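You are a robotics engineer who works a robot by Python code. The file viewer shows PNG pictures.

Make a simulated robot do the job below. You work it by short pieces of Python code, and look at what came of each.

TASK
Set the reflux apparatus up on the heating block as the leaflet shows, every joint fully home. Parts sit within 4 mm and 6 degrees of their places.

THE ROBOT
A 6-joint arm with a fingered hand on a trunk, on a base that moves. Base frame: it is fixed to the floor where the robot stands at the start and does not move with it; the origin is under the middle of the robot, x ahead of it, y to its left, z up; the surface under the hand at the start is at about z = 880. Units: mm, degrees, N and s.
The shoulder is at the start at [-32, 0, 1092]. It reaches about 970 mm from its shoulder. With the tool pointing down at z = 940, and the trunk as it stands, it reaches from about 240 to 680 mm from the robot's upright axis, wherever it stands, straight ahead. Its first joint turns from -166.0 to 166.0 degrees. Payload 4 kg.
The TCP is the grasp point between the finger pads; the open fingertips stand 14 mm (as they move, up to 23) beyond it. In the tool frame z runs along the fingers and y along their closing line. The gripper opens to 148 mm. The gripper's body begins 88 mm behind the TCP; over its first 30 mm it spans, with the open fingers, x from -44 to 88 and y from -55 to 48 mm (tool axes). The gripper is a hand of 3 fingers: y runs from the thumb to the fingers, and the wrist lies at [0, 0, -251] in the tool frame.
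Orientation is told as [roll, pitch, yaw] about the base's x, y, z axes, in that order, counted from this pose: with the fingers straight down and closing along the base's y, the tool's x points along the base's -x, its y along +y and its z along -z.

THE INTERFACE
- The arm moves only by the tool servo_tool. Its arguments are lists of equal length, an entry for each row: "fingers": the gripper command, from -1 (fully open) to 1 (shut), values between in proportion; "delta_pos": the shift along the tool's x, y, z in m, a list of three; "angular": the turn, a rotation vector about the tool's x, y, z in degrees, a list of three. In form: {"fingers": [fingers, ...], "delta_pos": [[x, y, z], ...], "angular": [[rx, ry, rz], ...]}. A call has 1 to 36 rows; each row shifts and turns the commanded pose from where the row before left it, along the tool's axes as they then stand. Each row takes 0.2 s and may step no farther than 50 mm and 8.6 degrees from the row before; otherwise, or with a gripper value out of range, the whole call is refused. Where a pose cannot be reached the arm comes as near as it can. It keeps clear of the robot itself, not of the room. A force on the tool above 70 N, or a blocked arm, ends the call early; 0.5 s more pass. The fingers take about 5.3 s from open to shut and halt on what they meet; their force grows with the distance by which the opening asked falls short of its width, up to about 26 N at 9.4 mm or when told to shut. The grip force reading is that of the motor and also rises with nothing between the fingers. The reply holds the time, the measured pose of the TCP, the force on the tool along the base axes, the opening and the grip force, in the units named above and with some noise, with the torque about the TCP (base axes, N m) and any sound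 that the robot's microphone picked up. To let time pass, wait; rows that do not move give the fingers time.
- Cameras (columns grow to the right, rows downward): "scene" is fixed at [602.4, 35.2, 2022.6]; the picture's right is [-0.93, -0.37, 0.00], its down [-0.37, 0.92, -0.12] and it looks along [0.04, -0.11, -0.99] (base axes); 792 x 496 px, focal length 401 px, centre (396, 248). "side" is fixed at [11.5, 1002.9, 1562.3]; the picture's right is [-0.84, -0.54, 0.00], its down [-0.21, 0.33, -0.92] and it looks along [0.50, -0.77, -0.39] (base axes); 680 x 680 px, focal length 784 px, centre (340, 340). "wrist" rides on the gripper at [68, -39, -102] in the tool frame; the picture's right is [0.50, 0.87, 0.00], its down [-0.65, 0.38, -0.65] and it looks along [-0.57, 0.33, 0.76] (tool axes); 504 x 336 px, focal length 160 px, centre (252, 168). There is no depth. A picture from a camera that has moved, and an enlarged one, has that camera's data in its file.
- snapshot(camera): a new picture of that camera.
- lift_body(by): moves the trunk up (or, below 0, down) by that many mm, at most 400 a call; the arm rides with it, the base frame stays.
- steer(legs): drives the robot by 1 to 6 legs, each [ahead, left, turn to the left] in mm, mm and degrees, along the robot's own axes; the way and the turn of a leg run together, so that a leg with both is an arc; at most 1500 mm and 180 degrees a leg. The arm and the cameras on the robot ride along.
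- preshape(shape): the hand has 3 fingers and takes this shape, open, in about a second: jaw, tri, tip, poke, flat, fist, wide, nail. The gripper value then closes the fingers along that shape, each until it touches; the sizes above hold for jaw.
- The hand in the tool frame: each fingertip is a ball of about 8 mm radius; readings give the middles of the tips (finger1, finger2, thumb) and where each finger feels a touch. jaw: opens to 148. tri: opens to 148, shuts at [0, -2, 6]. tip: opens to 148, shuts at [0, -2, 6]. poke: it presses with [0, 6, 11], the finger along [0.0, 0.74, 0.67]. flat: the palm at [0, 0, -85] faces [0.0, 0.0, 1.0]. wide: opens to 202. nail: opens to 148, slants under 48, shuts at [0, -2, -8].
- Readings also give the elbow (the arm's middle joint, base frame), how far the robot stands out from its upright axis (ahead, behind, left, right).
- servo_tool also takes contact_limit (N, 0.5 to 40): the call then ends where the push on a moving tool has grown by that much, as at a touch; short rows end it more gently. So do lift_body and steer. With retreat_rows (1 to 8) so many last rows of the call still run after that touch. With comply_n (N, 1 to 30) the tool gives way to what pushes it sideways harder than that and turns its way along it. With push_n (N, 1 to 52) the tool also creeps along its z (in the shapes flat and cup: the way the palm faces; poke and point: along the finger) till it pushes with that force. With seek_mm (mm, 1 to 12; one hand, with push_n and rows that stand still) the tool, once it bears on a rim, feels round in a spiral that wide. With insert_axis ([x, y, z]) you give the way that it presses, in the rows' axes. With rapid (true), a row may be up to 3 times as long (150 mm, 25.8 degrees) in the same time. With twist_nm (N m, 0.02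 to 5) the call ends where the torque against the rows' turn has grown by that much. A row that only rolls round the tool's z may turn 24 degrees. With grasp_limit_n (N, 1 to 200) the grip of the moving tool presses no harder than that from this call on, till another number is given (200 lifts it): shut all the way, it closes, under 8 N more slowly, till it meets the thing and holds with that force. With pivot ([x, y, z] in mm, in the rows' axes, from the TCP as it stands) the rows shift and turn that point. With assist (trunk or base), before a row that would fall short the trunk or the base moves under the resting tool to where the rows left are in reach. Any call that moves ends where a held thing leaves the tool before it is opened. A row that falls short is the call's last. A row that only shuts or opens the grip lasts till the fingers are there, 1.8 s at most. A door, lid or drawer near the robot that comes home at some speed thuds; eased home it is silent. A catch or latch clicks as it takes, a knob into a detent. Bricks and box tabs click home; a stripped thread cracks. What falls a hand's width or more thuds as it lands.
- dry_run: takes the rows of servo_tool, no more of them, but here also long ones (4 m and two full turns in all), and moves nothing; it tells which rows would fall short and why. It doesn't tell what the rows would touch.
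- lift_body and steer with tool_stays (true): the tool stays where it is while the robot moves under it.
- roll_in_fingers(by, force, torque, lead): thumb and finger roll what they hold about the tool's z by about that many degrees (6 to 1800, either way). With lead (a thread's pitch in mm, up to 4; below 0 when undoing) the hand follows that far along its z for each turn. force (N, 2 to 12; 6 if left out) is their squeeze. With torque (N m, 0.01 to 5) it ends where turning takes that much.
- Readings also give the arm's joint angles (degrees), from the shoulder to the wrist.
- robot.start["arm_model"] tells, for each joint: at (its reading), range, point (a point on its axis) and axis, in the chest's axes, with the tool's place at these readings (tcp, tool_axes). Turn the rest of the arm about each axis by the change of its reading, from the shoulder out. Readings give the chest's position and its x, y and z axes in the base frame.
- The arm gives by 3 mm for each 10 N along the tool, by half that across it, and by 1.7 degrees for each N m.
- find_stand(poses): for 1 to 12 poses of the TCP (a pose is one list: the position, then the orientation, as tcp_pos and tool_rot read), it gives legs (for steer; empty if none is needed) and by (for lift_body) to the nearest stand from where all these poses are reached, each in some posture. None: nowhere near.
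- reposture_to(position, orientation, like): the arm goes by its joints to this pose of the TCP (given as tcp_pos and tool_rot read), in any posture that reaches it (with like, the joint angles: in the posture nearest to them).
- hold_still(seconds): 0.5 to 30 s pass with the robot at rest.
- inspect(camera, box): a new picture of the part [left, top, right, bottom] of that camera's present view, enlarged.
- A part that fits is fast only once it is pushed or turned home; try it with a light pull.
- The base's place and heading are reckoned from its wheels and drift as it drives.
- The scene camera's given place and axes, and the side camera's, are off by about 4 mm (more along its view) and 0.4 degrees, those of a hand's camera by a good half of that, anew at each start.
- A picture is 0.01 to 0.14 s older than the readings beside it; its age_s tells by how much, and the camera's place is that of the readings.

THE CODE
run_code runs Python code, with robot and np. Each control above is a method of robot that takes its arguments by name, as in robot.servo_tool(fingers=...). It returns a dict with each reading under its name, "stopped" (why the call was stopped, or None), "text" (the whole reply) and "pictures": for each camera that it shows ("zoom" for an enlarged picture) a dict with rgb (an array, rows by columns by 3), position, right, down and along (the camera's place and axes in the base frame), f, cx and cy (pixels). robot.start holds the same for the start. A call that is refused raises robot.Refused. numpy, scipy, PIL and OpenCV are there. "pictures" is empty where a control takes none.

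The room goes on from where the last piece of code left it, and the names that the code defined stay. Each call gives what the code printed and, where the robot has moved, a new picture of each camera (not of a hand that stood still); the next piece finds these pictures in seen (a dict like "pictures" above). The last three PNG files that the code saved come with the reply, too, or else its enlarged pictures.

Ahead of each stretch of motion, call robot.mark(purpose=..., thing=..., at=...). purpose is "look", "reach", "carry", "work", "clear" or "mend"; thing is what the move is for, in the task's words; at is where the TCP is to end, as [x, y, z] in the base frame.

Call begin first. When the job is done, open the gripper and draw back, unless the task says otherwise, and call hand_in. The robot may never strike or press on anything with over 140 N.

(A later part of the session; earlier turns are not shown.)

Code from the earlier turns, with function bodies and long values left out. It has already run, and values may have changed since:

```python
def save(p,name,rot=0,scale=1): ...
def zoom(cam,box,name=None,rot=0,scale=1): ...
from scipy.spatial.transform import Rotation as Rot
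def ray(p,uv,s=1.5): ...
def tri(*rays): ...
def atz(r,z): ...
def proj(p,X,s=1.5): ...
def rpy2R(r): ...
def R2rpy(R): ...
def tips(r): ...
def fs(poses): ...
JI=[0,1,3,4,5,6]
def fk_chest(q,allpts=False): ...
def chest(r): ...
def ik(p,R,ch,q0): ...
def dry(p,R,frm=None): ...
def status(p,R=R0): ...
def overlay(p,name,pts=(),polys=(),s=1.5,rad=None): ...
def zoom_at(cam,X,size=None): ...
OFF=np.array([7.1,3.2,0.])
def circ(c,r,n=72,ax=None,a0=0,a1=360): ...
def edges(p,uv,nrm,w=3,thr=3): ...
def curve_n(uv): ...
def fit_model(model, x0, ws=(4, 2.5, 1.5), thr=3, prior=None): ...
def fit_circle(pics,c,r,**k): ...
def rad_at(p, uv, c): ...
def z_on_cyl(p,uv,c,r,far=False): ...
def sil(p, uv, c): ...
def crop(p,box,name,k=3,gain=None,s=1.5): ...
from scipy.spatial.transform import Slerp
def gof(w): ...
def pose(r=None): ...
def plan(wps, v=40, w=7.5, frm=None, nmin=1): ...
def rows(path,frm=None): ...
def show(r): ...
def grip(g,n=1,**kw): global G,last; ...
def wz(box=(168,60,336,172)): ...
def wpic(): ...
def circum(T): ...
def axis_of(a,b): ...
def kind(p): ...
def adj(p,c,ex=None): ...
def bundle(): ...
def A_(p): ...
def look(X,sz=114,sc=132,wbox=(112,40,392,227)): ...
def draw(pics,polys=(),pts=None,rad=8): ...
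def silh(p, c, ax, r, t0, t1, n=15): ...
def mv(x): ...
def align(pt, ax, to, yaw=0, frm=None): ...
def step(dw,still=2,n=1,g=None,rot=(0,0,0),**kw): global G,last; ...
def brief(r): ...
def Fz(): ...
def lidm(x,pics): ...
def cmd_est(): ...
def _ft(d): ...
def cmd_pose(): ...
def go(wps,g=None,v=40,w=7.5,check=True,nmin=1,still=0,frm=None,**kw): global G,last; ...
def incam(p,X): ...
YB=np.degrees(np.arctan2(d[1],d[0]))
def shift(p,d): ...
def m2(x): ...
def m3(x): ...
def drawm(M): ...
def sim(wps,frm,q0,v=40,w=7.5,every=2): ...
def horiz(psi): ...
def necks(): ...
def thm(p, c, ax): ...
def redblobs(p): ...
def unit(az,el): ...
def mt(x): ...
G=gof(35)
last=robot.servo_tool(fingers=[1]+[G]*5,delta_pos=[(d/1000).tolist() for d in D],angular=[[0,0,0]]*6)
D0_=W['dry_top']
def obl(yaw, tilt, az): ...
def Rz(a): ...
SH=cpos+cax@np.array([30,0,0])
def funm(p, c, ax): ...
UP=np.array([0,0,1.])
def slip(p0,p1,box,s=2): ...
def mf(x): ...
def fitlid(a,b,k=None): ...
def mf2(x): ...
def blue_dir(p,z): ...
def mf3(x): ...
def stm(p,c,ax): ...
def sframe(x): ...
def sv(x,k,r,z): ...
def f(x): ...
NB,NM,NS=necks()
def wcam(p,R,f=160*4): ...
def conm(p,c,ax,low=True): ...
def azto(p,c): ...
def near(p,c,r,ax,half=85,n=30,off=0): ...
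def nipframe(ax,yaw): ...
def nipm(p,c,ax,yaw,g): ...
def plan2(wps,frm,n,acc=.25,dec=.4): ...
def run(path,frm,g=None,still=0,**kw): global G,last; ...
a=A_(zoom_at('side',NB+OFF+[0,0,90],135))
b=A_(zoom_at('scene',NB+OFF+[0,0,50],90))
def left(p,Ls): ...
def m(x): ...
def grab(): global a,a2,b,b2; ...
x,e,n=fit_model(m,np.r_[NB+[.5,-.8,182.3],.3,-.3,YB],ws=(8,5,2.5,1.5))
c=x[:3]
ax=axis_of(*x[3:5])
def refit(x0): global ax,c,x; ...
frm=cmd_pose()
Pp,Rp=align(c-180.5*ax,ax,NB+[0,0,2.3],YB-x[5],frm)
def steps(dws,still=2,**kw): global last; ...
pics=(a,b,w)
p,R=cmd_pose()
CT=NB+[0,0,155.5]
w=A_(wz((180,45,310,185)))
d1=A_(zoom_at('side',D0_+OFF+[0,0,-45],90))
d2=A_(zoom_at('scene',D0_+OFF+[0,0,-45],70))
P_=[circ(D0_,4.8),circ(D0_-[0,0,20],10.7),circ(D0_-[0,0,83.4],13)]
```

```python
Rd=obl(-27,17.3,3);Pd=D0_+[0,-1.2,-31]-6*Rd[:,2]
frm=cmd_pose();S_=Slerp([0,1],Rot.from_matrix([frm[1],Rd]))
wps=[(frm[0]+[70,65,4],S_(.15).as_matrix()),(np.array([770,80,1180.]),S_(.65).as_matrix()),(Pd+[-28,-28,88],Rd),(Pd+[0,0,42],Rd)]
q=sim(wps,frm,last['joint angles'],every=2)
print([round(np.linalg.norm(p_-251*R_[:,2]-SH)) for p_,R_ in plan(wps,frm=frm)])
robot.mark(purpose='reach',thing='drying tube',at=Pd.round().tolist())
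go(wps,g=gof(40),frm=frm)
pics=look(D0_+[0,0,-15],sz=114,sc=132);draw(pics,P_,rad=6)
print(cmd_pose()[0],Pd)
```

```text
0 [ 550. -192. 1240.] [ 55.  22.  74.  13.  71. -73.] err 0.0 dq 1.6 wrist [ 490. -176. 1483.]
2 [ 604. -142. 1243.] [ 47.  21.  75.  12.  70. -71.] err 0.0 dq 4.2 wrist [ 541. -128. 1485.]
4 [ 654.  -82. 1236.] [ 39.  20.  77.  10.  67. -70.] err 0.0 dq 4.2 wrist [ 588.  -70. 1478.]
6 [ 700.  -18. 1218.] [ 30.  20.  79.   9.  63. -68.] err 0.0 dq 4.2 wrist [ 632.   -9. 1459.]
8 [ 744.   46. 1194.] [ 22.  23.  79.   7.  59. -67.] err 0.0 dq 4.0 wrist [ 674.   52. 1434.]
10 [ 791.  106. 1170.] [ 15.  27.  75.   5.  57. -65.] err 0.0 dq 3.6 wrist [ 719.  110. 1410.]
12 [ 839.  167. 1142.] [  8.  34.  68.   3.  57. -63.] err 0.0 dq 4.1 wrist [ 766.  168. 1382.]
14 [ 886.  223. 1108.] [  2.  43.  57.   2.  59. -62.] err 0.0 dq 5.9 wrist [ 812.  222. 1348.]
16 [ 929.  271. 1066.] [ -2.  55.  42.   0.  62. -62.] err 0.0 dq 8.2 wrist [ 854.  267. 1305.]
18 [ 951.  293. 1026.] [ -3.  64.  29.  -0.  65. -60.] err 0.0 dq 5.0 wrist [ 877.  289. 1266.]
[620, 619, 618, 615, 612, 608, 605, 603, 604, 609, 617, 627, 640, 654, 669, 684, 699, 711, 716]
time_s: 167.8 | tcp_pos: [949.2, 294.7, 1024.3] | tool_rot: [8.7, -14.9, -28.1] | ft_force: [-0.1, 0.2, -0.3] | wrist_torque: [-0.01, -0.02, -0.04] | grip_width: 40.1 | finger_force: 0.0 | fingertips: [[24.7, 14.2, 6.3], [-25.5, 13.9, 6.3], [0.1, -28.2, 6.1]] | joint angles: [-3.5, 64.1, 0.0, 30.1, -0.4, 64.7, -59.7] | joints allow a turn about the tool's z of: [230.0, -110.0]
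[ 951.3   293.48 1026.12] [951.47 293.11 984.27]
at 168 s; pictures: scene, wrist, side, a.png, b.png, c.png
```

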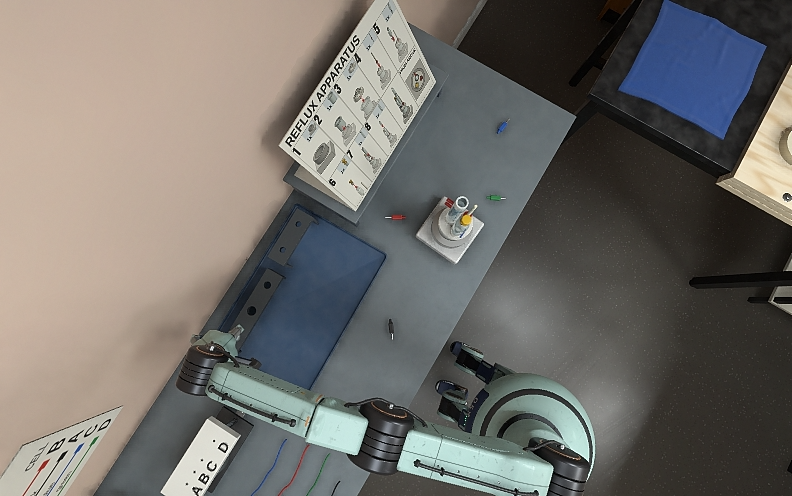

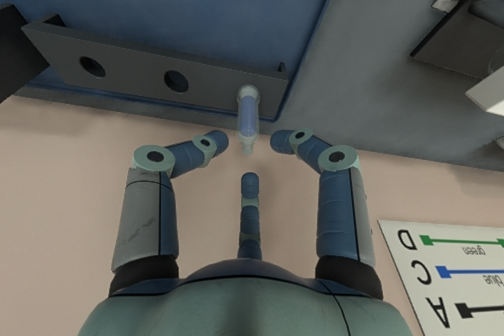

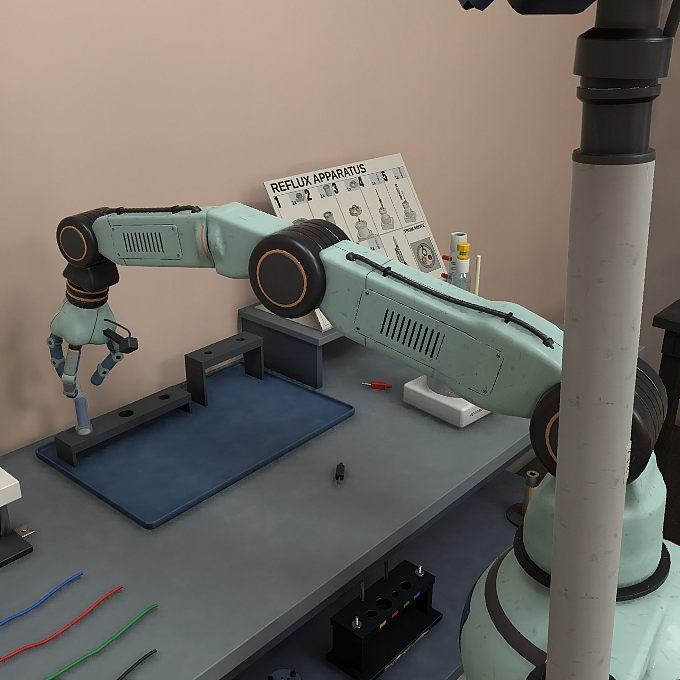

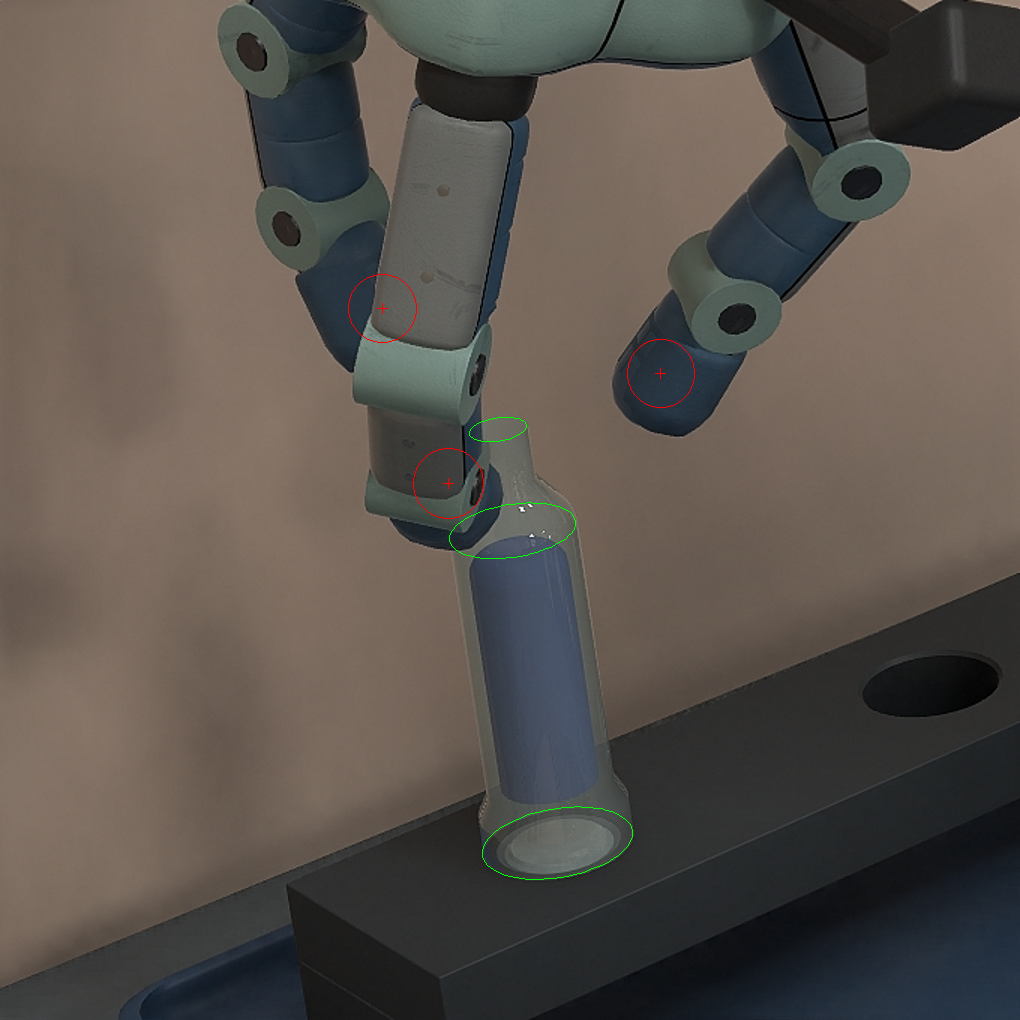

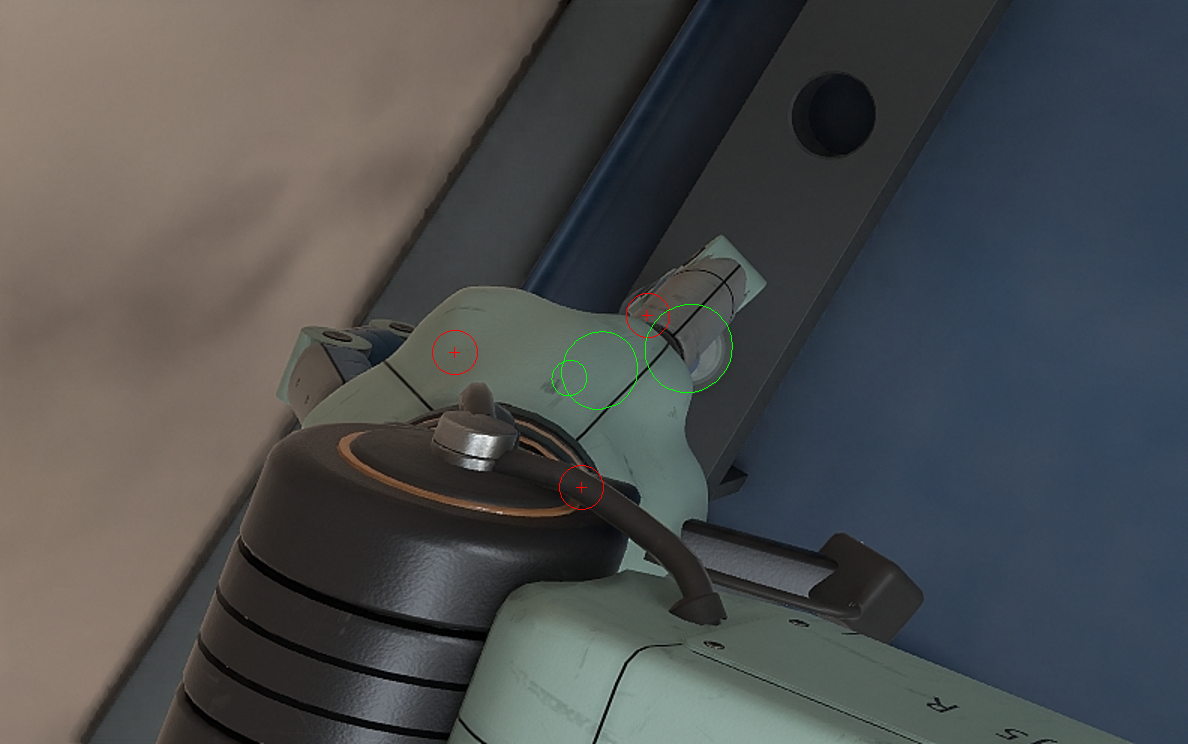

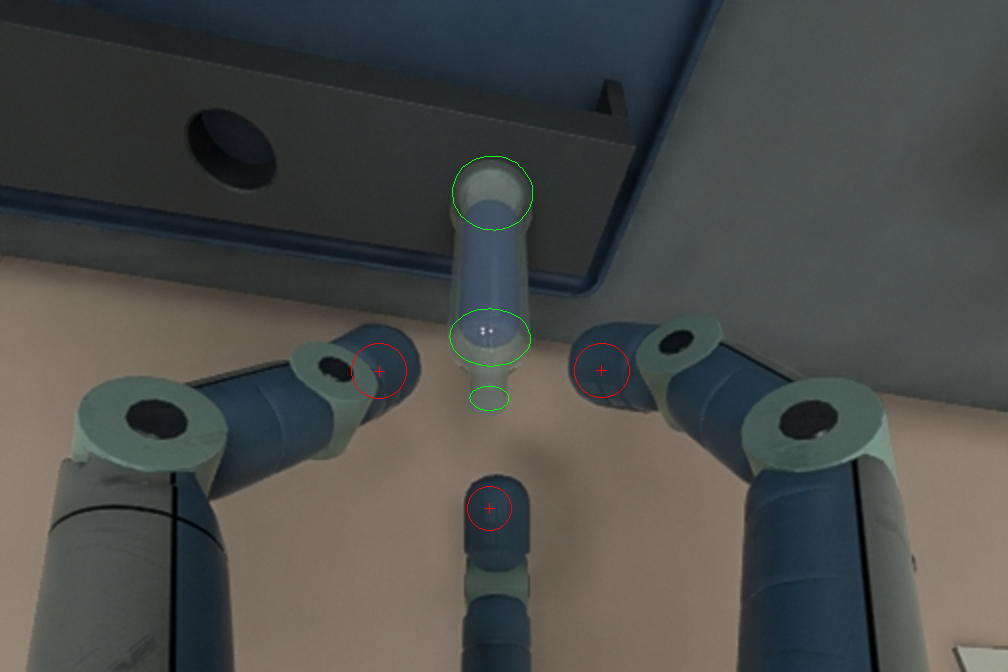

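```python
bCT=A_(zoom_at('scene',CT+OFF+[0,0,-60],80))
Pd2=Pd+[1.0,-.7,0]
r=go([(Pd2+[0,0,22],Rd),(Pd2,Rd)],v=5,contact_limit=4)
if not r['stopped'] and 'touch' not in r:
    grip(1,2,grasp_limit_n=8)
pics=look(D0_+[0,0,-35],sz=114,sc=132);draw(pics,P_,rad=6)
```

```text
time_s: 170.2 | tcp_pos: [951.6, 292.8, 984.2] | tool_rot: [8.7, -14.9, -28.1] | ft_force: [-0.9, 0.1, -0.6] | wrist_torque: [0.0, -0.01, 0.04] | grip_width: 40.1 | finger_force: 0.1 | fingertips: [[24.7, 14.2, 6.3], [-25.5, 13.9, 6.3], [0.1, -28.2, 6.1]] | joint angles: [-3.2, 66.4, 0.0, 31.9, -0.3, 60.5, -60.0] | joints allow a turn about the tool's z of: [230.0, -110.0]
time_s: 171.7 | tcp_pos: [951.5, 292.5, 984.0] | tool_rot: [8.7, -14.9, -28.1] | ft_force: [-0.2, 0.0, -0.1] | mean force: [-0.07, 0.0, 0.33] | wrist_torque: [0.0, 0.02, -0.02] | grip_width: 19.0 | finger_force: 5.4 | fingertips: [[15.0, 9.2, 4.5], [-14.9, 7.6, 5.9], [-0.1, -16.5, 6.4]] | touch: [[9.3, 5.9, 6.1], [-9.3, 5.9, 4.1], [0.9, -11.0, 6.1]] | joint angles: [-3.2, 66.4, 0.0, 32.0, -0.3, 60.5, -60.0] | joints allow a turn about the tool's z of: [230.0, -110.0]
at 172 s; pictures: scene, wrist, side, a.png, b.png, c.png
```

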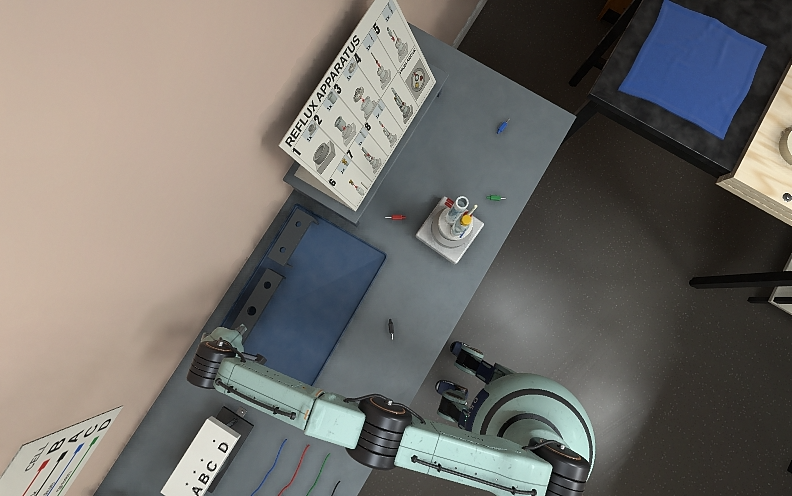

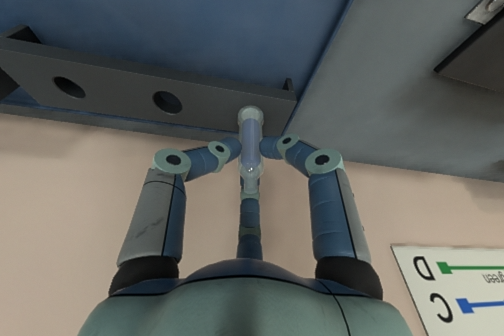

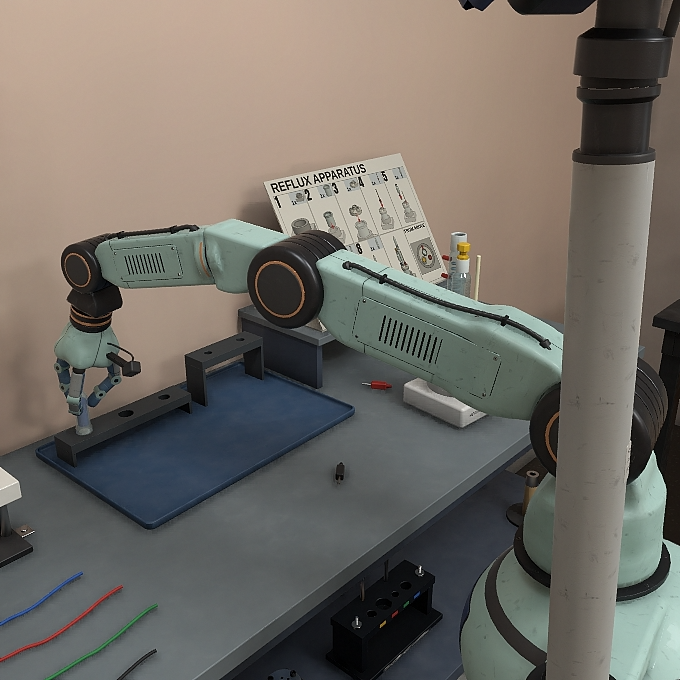

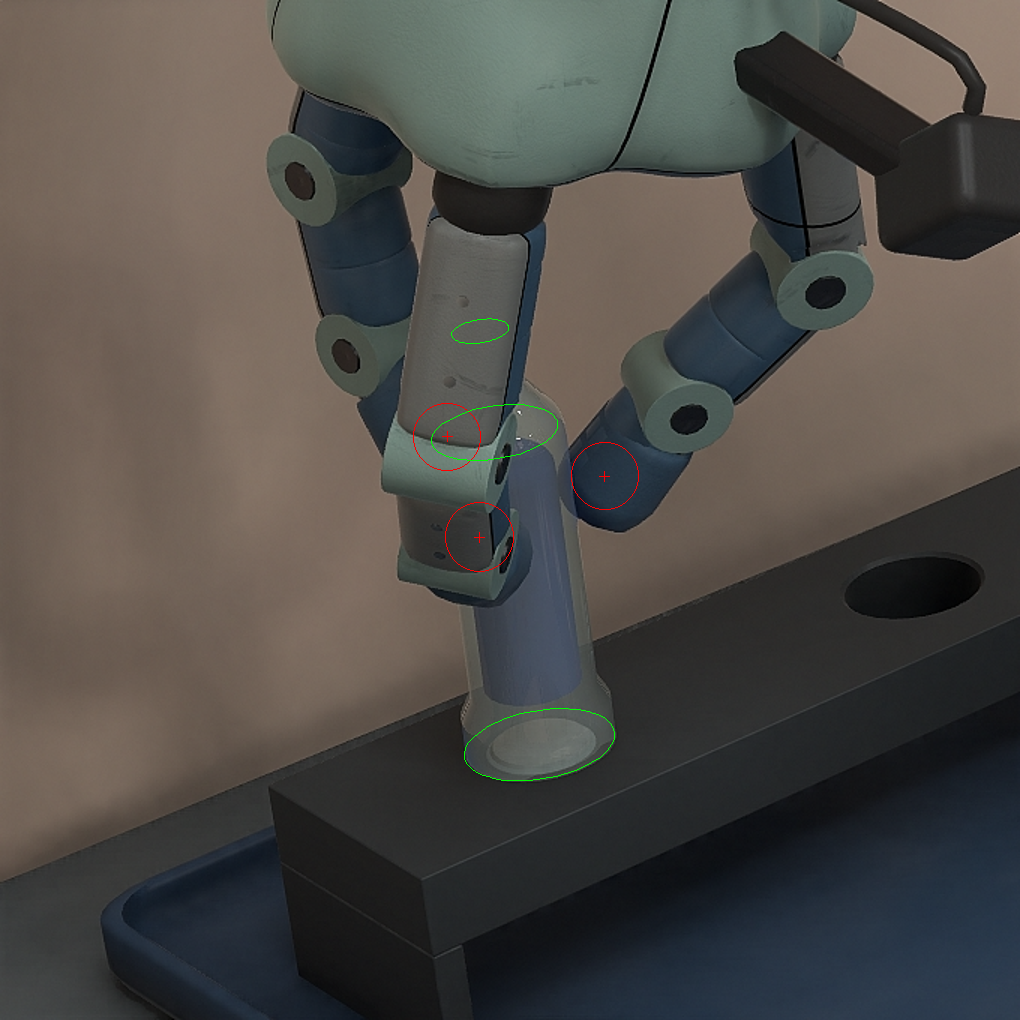

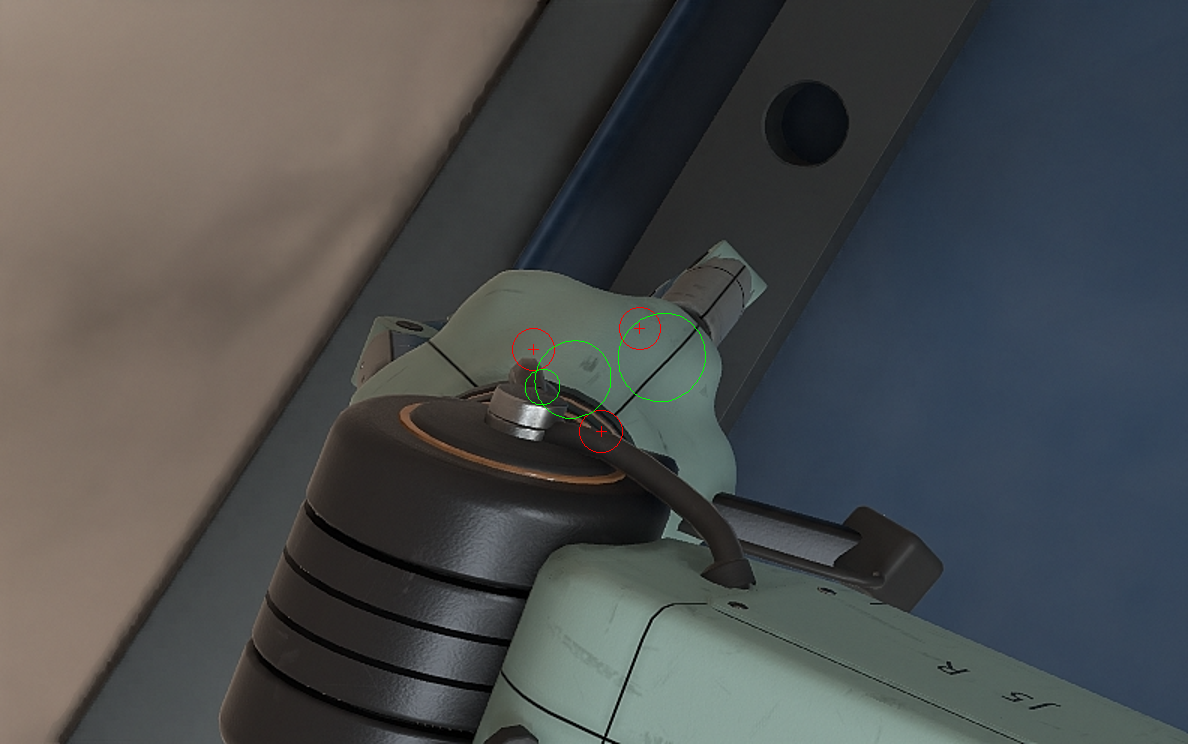

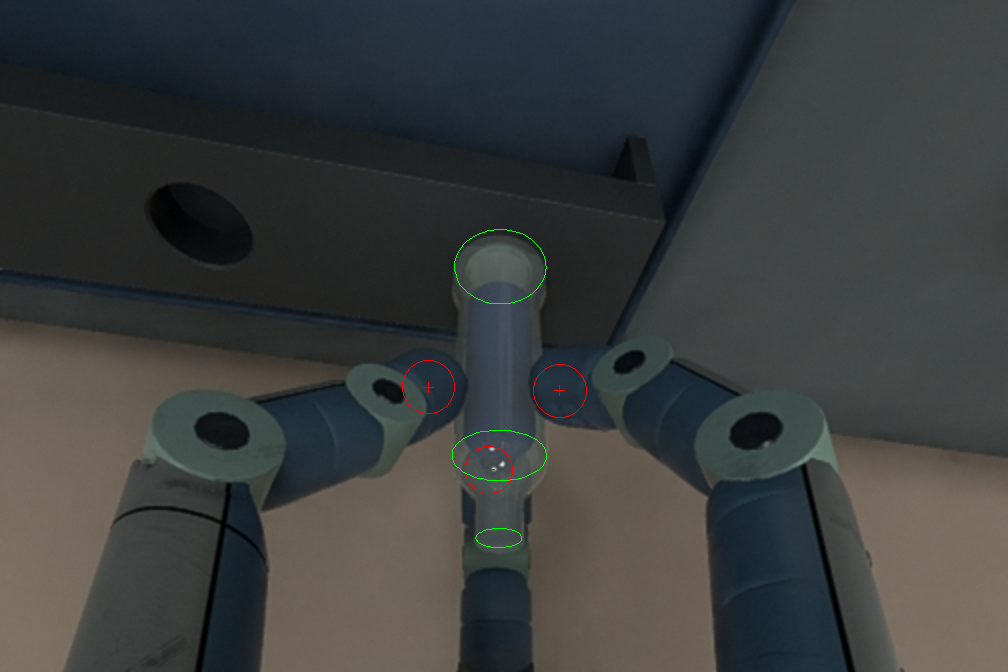

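```python
pg=pics
p,R=cmd_pose()
robot.mark(purpose='carry',thing='drying tube',at=[538,-201,1260])
r=go([(p+[0,0.3,36],R)],v=5,still=1,contact_limit=5)
a=A_(zoom_at('side',D0_+OFF+[0,0,-25],100));b=A_(zoom_at('scene',D0_+OFF+[0,0,-50],70));w=A_(wz((195,75,305,205)))
pics=(a,b,w);draw(pics,[l+[0,0,36] for l in P_],pts=[])
```

```text
time_s: 173.9 | tcp_pos: [951.5, 292.8, 1021.6] | tool_rot: [8.7, -14.9, -28.1] | ft_force: [-0.2, 0.6, -0.5] | wrist_torque: [-0.01, -0.01, 0.02] | grip_width: 18.5 | finger_force: 5.5 | fingertips: [[16.8, 9.2, 6.0], [-14.9, 7.6, 5.9], [-0.1, -16.5, 6.4]] | touch: [[10.2, 6.4, 5.7], [-8.6, 5.9, 4.0], [0.6, -11.5, 5.5]] | joint angles: [-3.2, 65.3, 0.0, 28.1, -0.3, 65.5, -60.0] | joints allow a turn about the tool's z of: [230.0, -110.0]
at 174 s; pictures: scene, wrist, side, a.png, b.png, c.png
```

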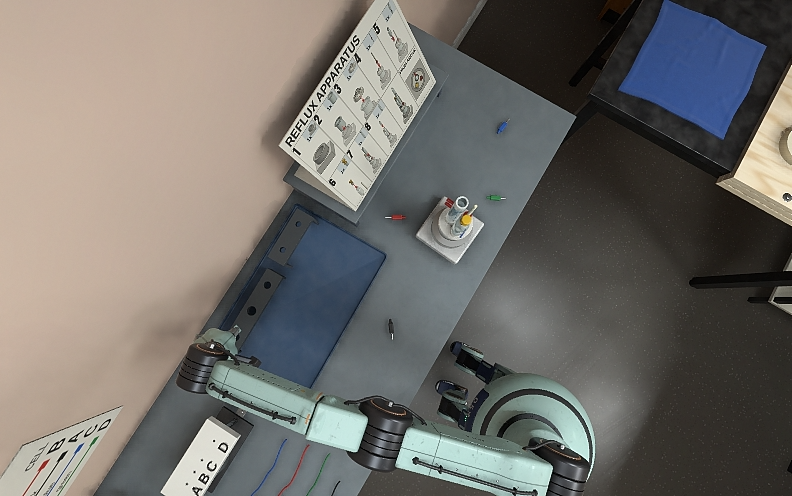

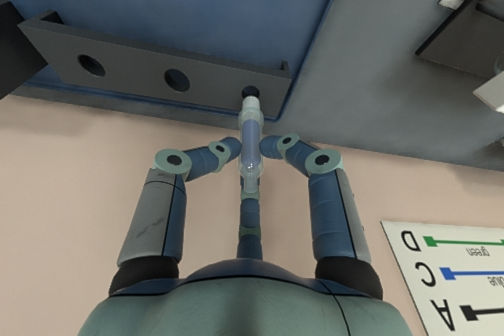

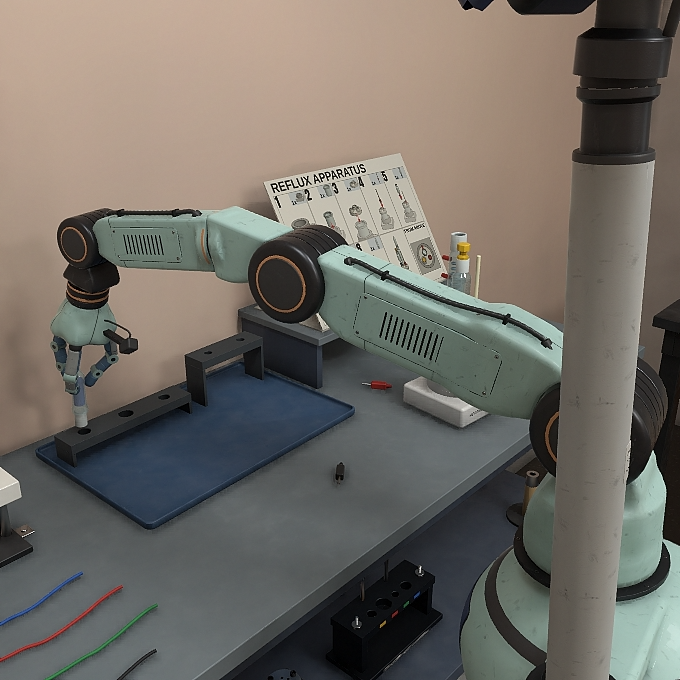

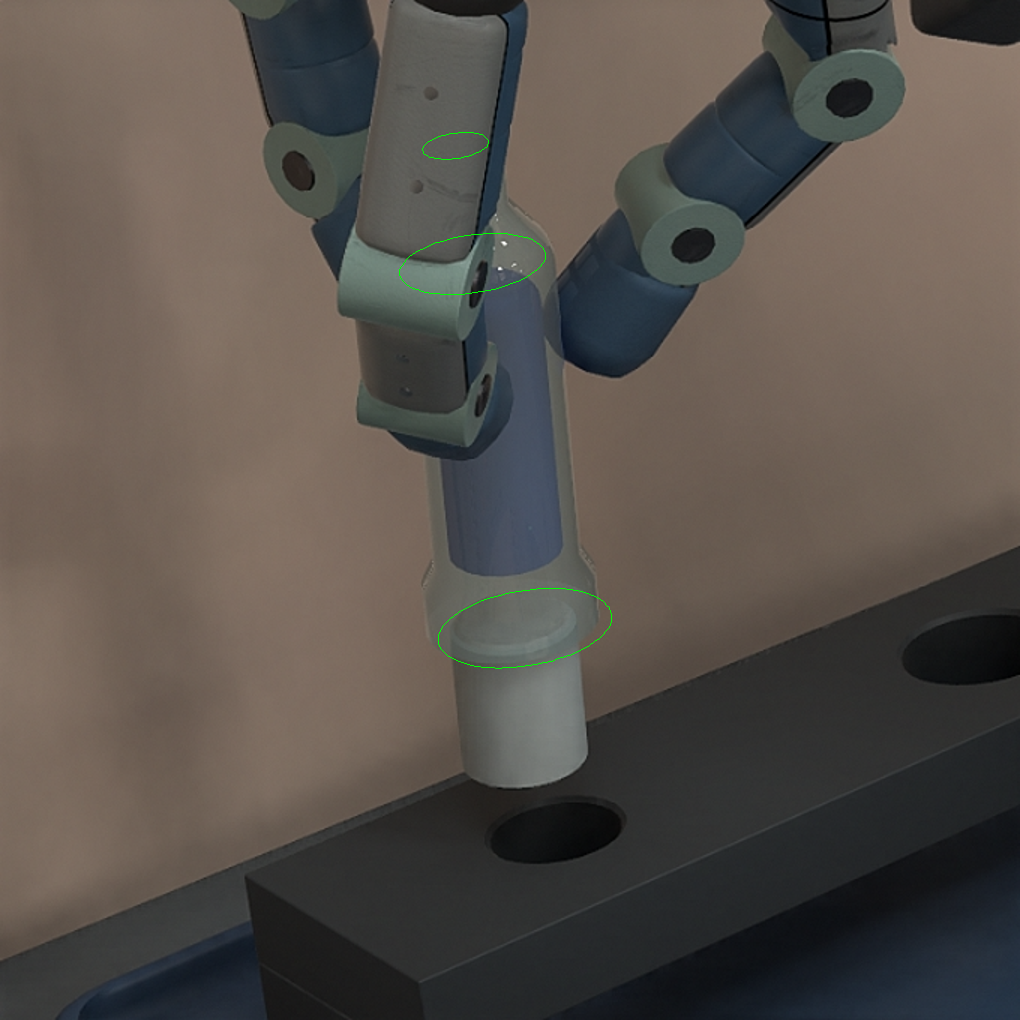

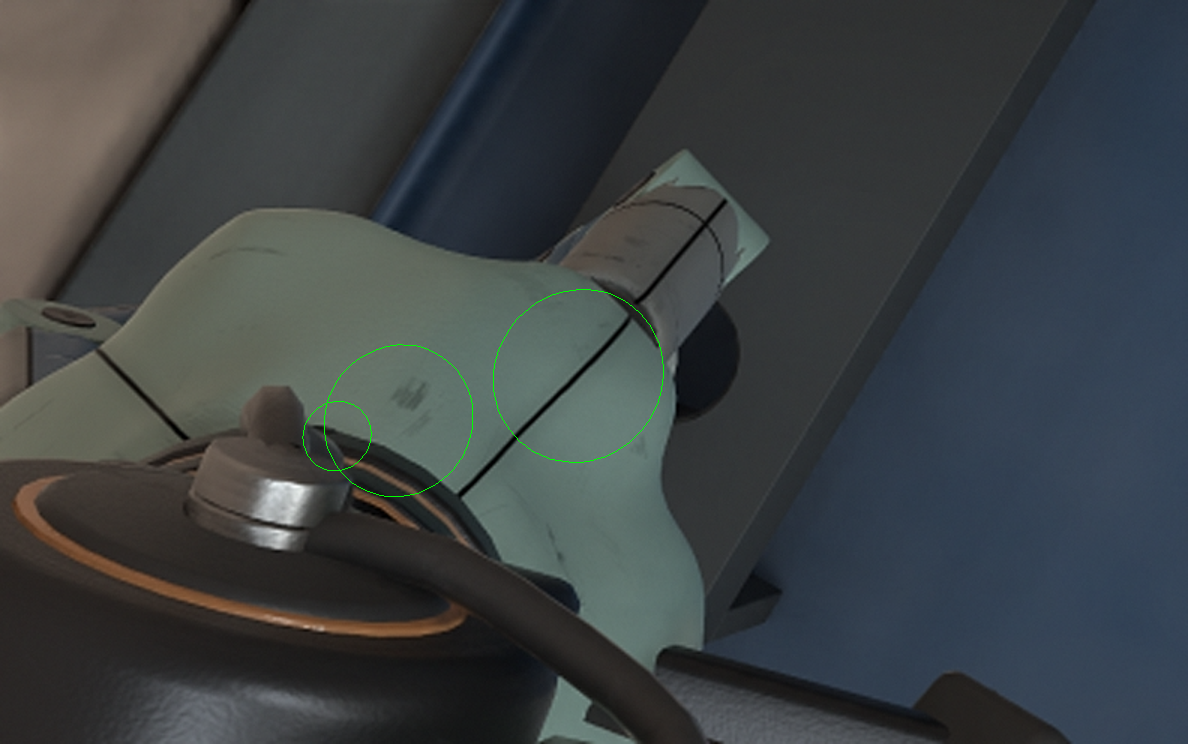

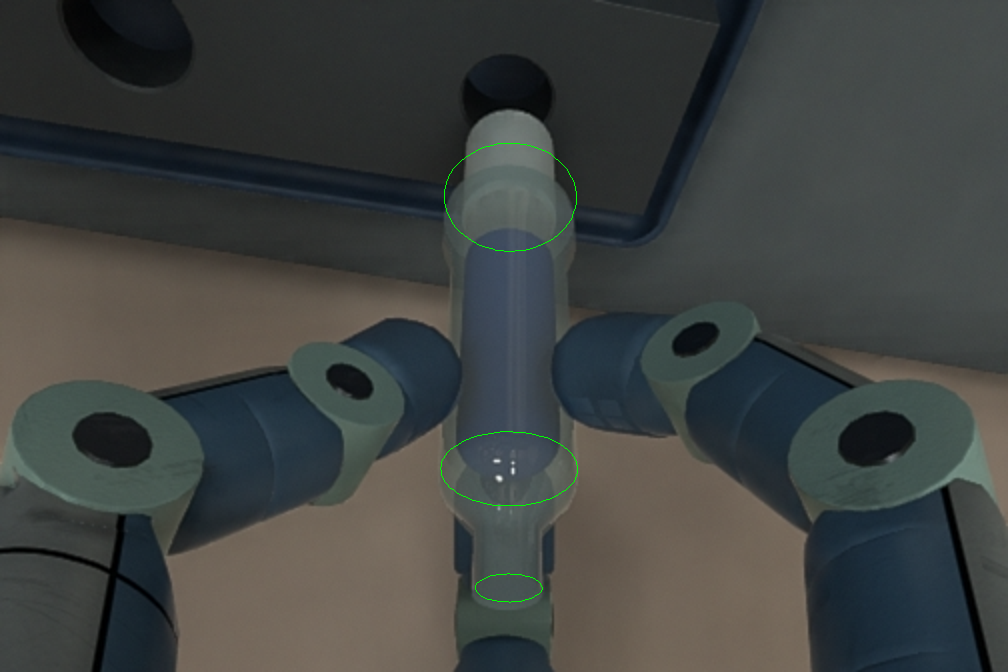

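```python
def right(p,Ls): return [max(Ls,key=lambda L:proj(p,L,1)[:,0].mean())]
HD=np.array([953.1,294.35,926.1])
def m(x):
    s=x[:3];ax=axis_of(*x[3:5]);L,rc,rb=x[5:8];ws=shift(w,x[8:11])
    M=[(a,l) for l in silh(a,s,ax,rc,-L+3,-5,10)+[near(a,s-L*ax,rc-.3,ax,60),near(a,s,13,ax,60)]+left(a,silh(a,s,ax,rb,13,27,8))+right(a,silh(a,s,ax,rb,13,54,20))+right(a,silh(a,s,ax,10.7,13,40,12))+left(a,silh(a,s,ax,10.7,13,27,8))]]
    M+=[(ws,l) for l in silh(ws,s,ax,rc,-L+3,-10,8)+[near(ws,s-L*ax,rc-.3,ax,60),circ(s+83.4*ax,4.8,24,ax=ax)]+silh(ws,s,ax,rb,13,54,20)+silh(ws,s,ax,4.8,75,82,6)]]
    M+=[(ws,near(ws,HD,x[11],UP,110))]+[(a,circ(HD,x[11],30))]
    return M
x0=np.r_[HD+[3,0,36],-4.5,-.3,23,9.6,8.4,0,0,0,10.6]
x,e,n=fit_model(m,x0,ws=(7,4,2.5,1.5),prior=lambda x:x[8:11]*.3);print(x,e,n)
drawm(m(x));xd=x.copy()
aCT=A_(zoom_at('side',CT+OFF,80))
y,e,n=fit_model(lambda y:[(aCT,circ(y[:3],13.35,50)),(bCT,circ(y[:3],13.35,50)),(bCT,circ(y[:3],y[3],50))],np.r_[CT,10.6]);print(y,y[:3]-CT,e)
overlay(bCT,'b.png',[],[circ(y[:3],13.35),circ(y[:3],y[3])]);CT=y[:3]
```

```text
Traceback (most recent call last):
  File "code99", line 5
    M=[(a,l) for l in silh(a,s,ax,rc,-L+3,-5,10)+[near(a,s-L*ax,rc-.3,ax,60),near(a,s,13,ax,60)]+left(a,silh(a,s,ax,rb,13,27,8))+right(a,silh(a,s,ax,rb,13,54,20))+right(a,silh(a,s,ax,10.7,13,40,12))+left(a,silh(a,s,ax,10.7,13,27,8))]]
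                                                                                                                                                                                                                                         ^
SyntaxError: unmatched ']'
at 174 s; pictures: none, as the robot has not moved
```

```python
def right(p,Ls): return [max(Ls,key=lambda L:proj(p,L,1)[:,0].mean())]
HD=np.array([953.1,294.35,926.1])
def m(x):
    s=x[:3];ax=axis_of(*x[3:5]);L,rc,rb=x[5:8];ws=shift(w,x[8:11])
    A=silh(a,s,ax,rc,-L+3,-5,10)+[near(a,s-L*ax,rc-.3,ax,60),near(a,s,13,ax,60)]+left(a,silh(a,s,ax,rb,13,27,8))+right(a,silh(a,s,ax,rb,13,54,20))+right(a,silh(a,s,ax,10.7,13,40,12))+left(a,silh(a,s,ax,10.7,13,27,8))+[circ(HD,x[11],30)]
    C=silh(ws,s,ax,rc,-L+3,-10,8)+[near(ws,s-L*ax,rc-.3,ax,60),circ(s+83.4*ax,4.8,24,ax=ax)]+silh(ws,s,ax,rb,13,54,20)+silh(ws,s,ax,4.8,75,82,6)+[near(ws,HD,x[11],UP,110)]
    return [(a,l) for l in A]+[(ws,l) for l in C]
x0=np.r_[HD+[3,0,36],-4.5,-.3,23,9.6,8.4,0,0,0,10.6]
x,e,n=fit_model(m,x0,ws=(7,4,2.5,1.5),prior=lambda x:x[8:11]*.3);print(x,e,n)
drawm(m(x));xd=x.copy()
aCT=A_(zoom_at('side',CT+OFF,80))
y,e,n=fit_model(lambda y:[(aCT,circ(y[:3],13.35,50)),(bCT,circ(y[:3],13.35,50)),(bCT,circ(y[:3],y[3],50))],np.r_[CT,10.6]);print(y,y[:3]-CT,e)
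overlay(bCT,'b.png',[],[circ(y[:3],13.35),circ(y[:3],y[3])]);CT=y[:3]
```

```text
[954.89 295.3  963.33  -3.91  -0.17  25.04   9.48   8.44  -1.83   0.92  -0.9   10.67] 0.23217014213205195 292
[ 539.94 -199.58 1202.48   10.88] [-0.29  0.05  0.07] 0.35214943484164596
at 174 s; pictures: a.png, c.png, b.png
```

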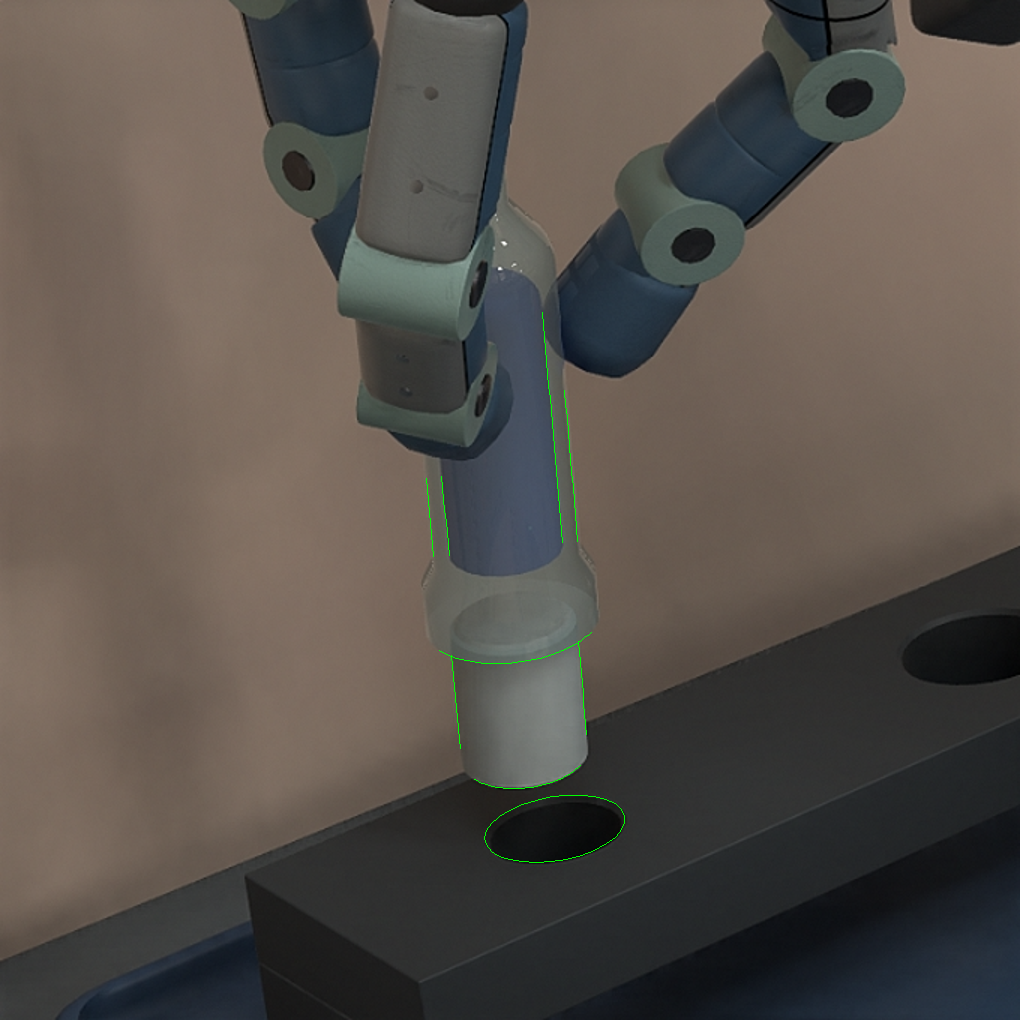

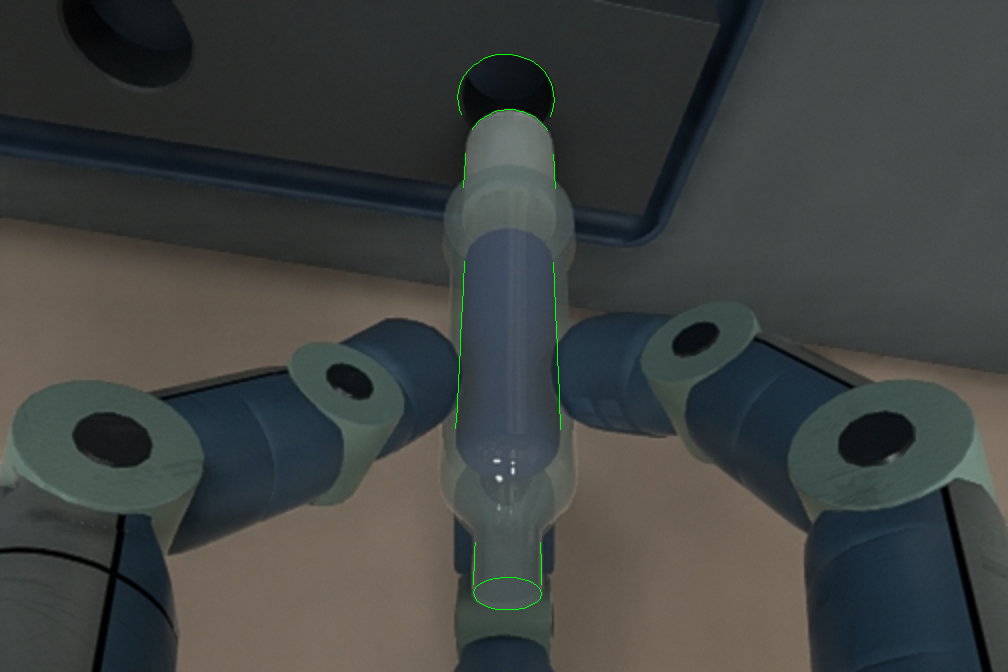

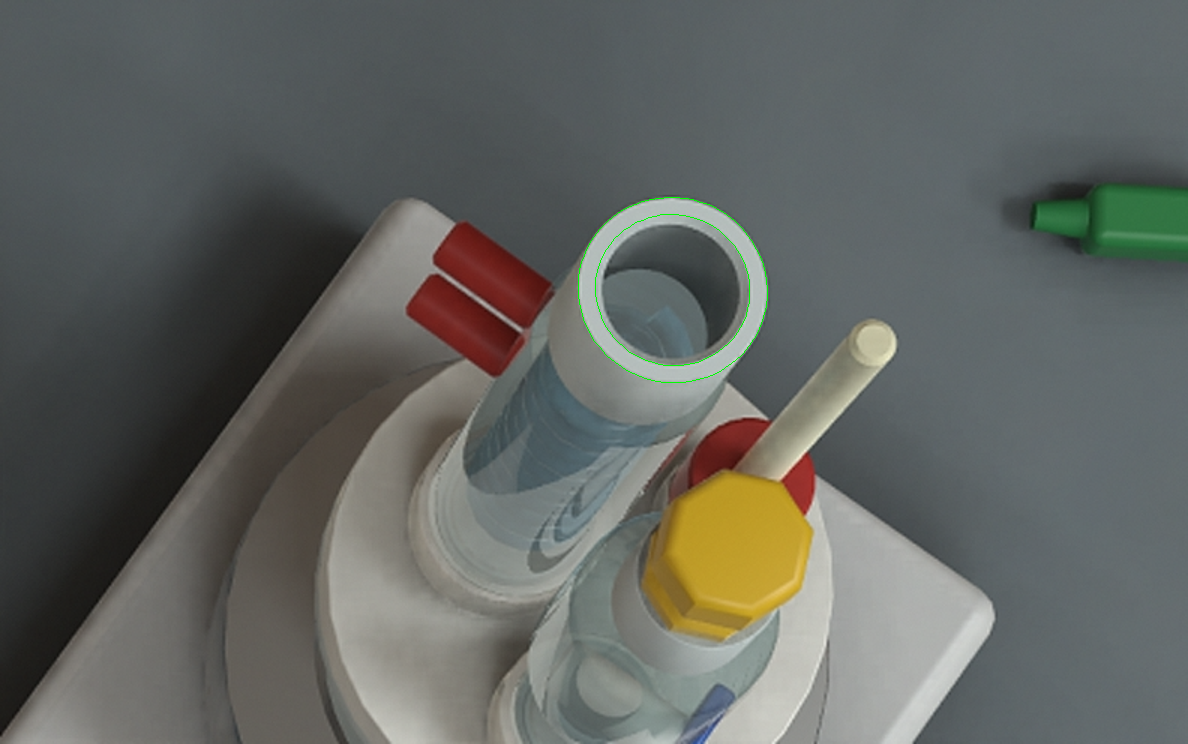

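```python
frm=cmd_pose();ax=axis_of(*xd[3:5]);gc=xd[:3]+52*ax;ax=axis_of(xd[3]-.7,xd[4])
Pp,Rp=align(gc-77*ax,ax,CT+[0,.8,9],-8,frm)
S_=Slerp([0,1],Rot.from_matrix([frm[1],Rp]))
path=plan2([(np.array([895,250,1085.]),S_(.15).as_matrix()),(np.array([725,30,1270.]),S_(.7).as_matrix()),(Pp+[45,45,17],Rp),(Pp,Rp)],frm,27,acc=.25,dec=.35)
q=np.array(last['joint angles'])
for p_,R_ in path:
    q1,e=ik(p_,R_,chest(last),q);print(np.round(p_),np.round(q1[JI]),round(abs(q1-q).max(),1));q=q1
run(path,frm,still=1)
def grab2():
    global a,b,w,pics
    a=A_(zoom_at('side',CT+OFF+[0,0,40],90));b=A_(zoom_at('scene',CT+OFF+[0,0,20],60));w=A_(wz((195,75,305,205)));pics=(a,b,w)
grab2()
draw(pics,[circ(CT,13.35),circ(CT+[0,0,9],9.3),circ(CT+[0,0,34],13),circ(CT+[0,0,117.4],4.8)],pts=[])
```

```text
[ 949.  291. 1023.] [ -3.  63.  32.  -0.  64. -60.] 3.6
[ 943.  287. 1031.] [ -3.  61.  36.  -0.  62. -60.] 4.3
[ 933.  280. 1042.] [ -2.  57.  41.   0.  61. -60.] 5.2
[ 921.  271. 1056.] [ -2.  53.  47.   0.  59. -61.] 5.6
[ 905.  259. 1074.] [ -1.  49.  52.   1.  58. -62.] 5.5
[ 887.  242. 1094.] [  1.  44.  58.   1.  58. -63.] 5.1
[ 867.  221. 1119.] [  3.  40.  62.   2.  58. -65.] 4.5
[ 848.  199. 1143.] [  5.  36.  65.   2.  60. -67.] 3.9
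[ 829.  175. 1168.] [  7.  32.  66.   3.  62. -69.] 3.4
[ 811.  150. 1191.] [ 10.  30.  67.   4.  64. -71.] 2.9
[ 792.  124. 1214.] [ 13.  27.  68.   5.  67. -73.] 2.9
[ 774.   98. 1234.] [ 16.  25.  68.   5.  69. -76.] 3.1
[ 755.   71. 1251.] [ 19.  24.  67.   6.  72. -79.] 3.3
[ 735.   44. 1265.] [ 23.  22.  67.   7.  74. -82.] 3.5
[ 715.   16. 1275.] [ 27.  21.  67.   8.  75. -85.] 3.6
[ 694.  -13. 1284.] [ 30.  21.  67.   9.  77. -88.] 3.9
[ 672.  -43. 1293.] [ 35.  21.  66.   9.  79. -92.] 4.1
[ 650.  -74. 1300.] [ 39.  21.  64.  10.  81. -95.] 4.2
[ 630. -102. 1306.] [ 43.  22.  62.  11.  83. -99.] 3.9
[ 611. -127. 1309.] [  46.   23.   61.   11.   84. -101.] 3.4
[ 594. -147. 1310.] [  49.   23.   59.   12.   86. -104.] 2.8
[ 579. -164. 1310.] [  51.   24.   59.   12.   86. -106.] 2.4
[ 566. -177. 1306.] [  53.   24.   59.   13.   86. -108.] 2.0
[ 556. -187. 1301.] [  55.   25.   59.   13.   85. -110.] 1.7
[ 548. -195. 1297.] [  56.   25.   60.   13.   85. -111.] 1.2
[ 543. -199. 1294.] [  56.   25.   60.   13.   85. -112.] 0.8
[ 541. -201. 1293.] [  57.   25.   60.   13.   85. -112.] 0.3
time_s: 179.8 | tcp_pos: [540.9, -200.4, 1294.4] | tool_rot: [6.5, -11.0, -35.9] | ft_force: [1.1, 0.5, 0.1] | wrist_torque: [-0.02, 0.02, 0.0] | grip_width: 17.6 | finger_force: 5.8 | fingertips: [[16.8, 9.2, 6.0], [-14.3, 9.2, 6.6], [-0.1, -16.5, 6.4]] | touch: [[9.7, 5.5, 6.2], [-8.9, 5.4, 4.2], [0.0, -10.0, 6.3]] | joint angles: [56.8, 25.1, 0.0, 60.0, 13.3, 84.9, -111.8] | joints allow a turn about the tool's z of: [280.0, -60.0]
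at 180 s; pictures: scene, wrist, side, a.png, b.png, c.png
```

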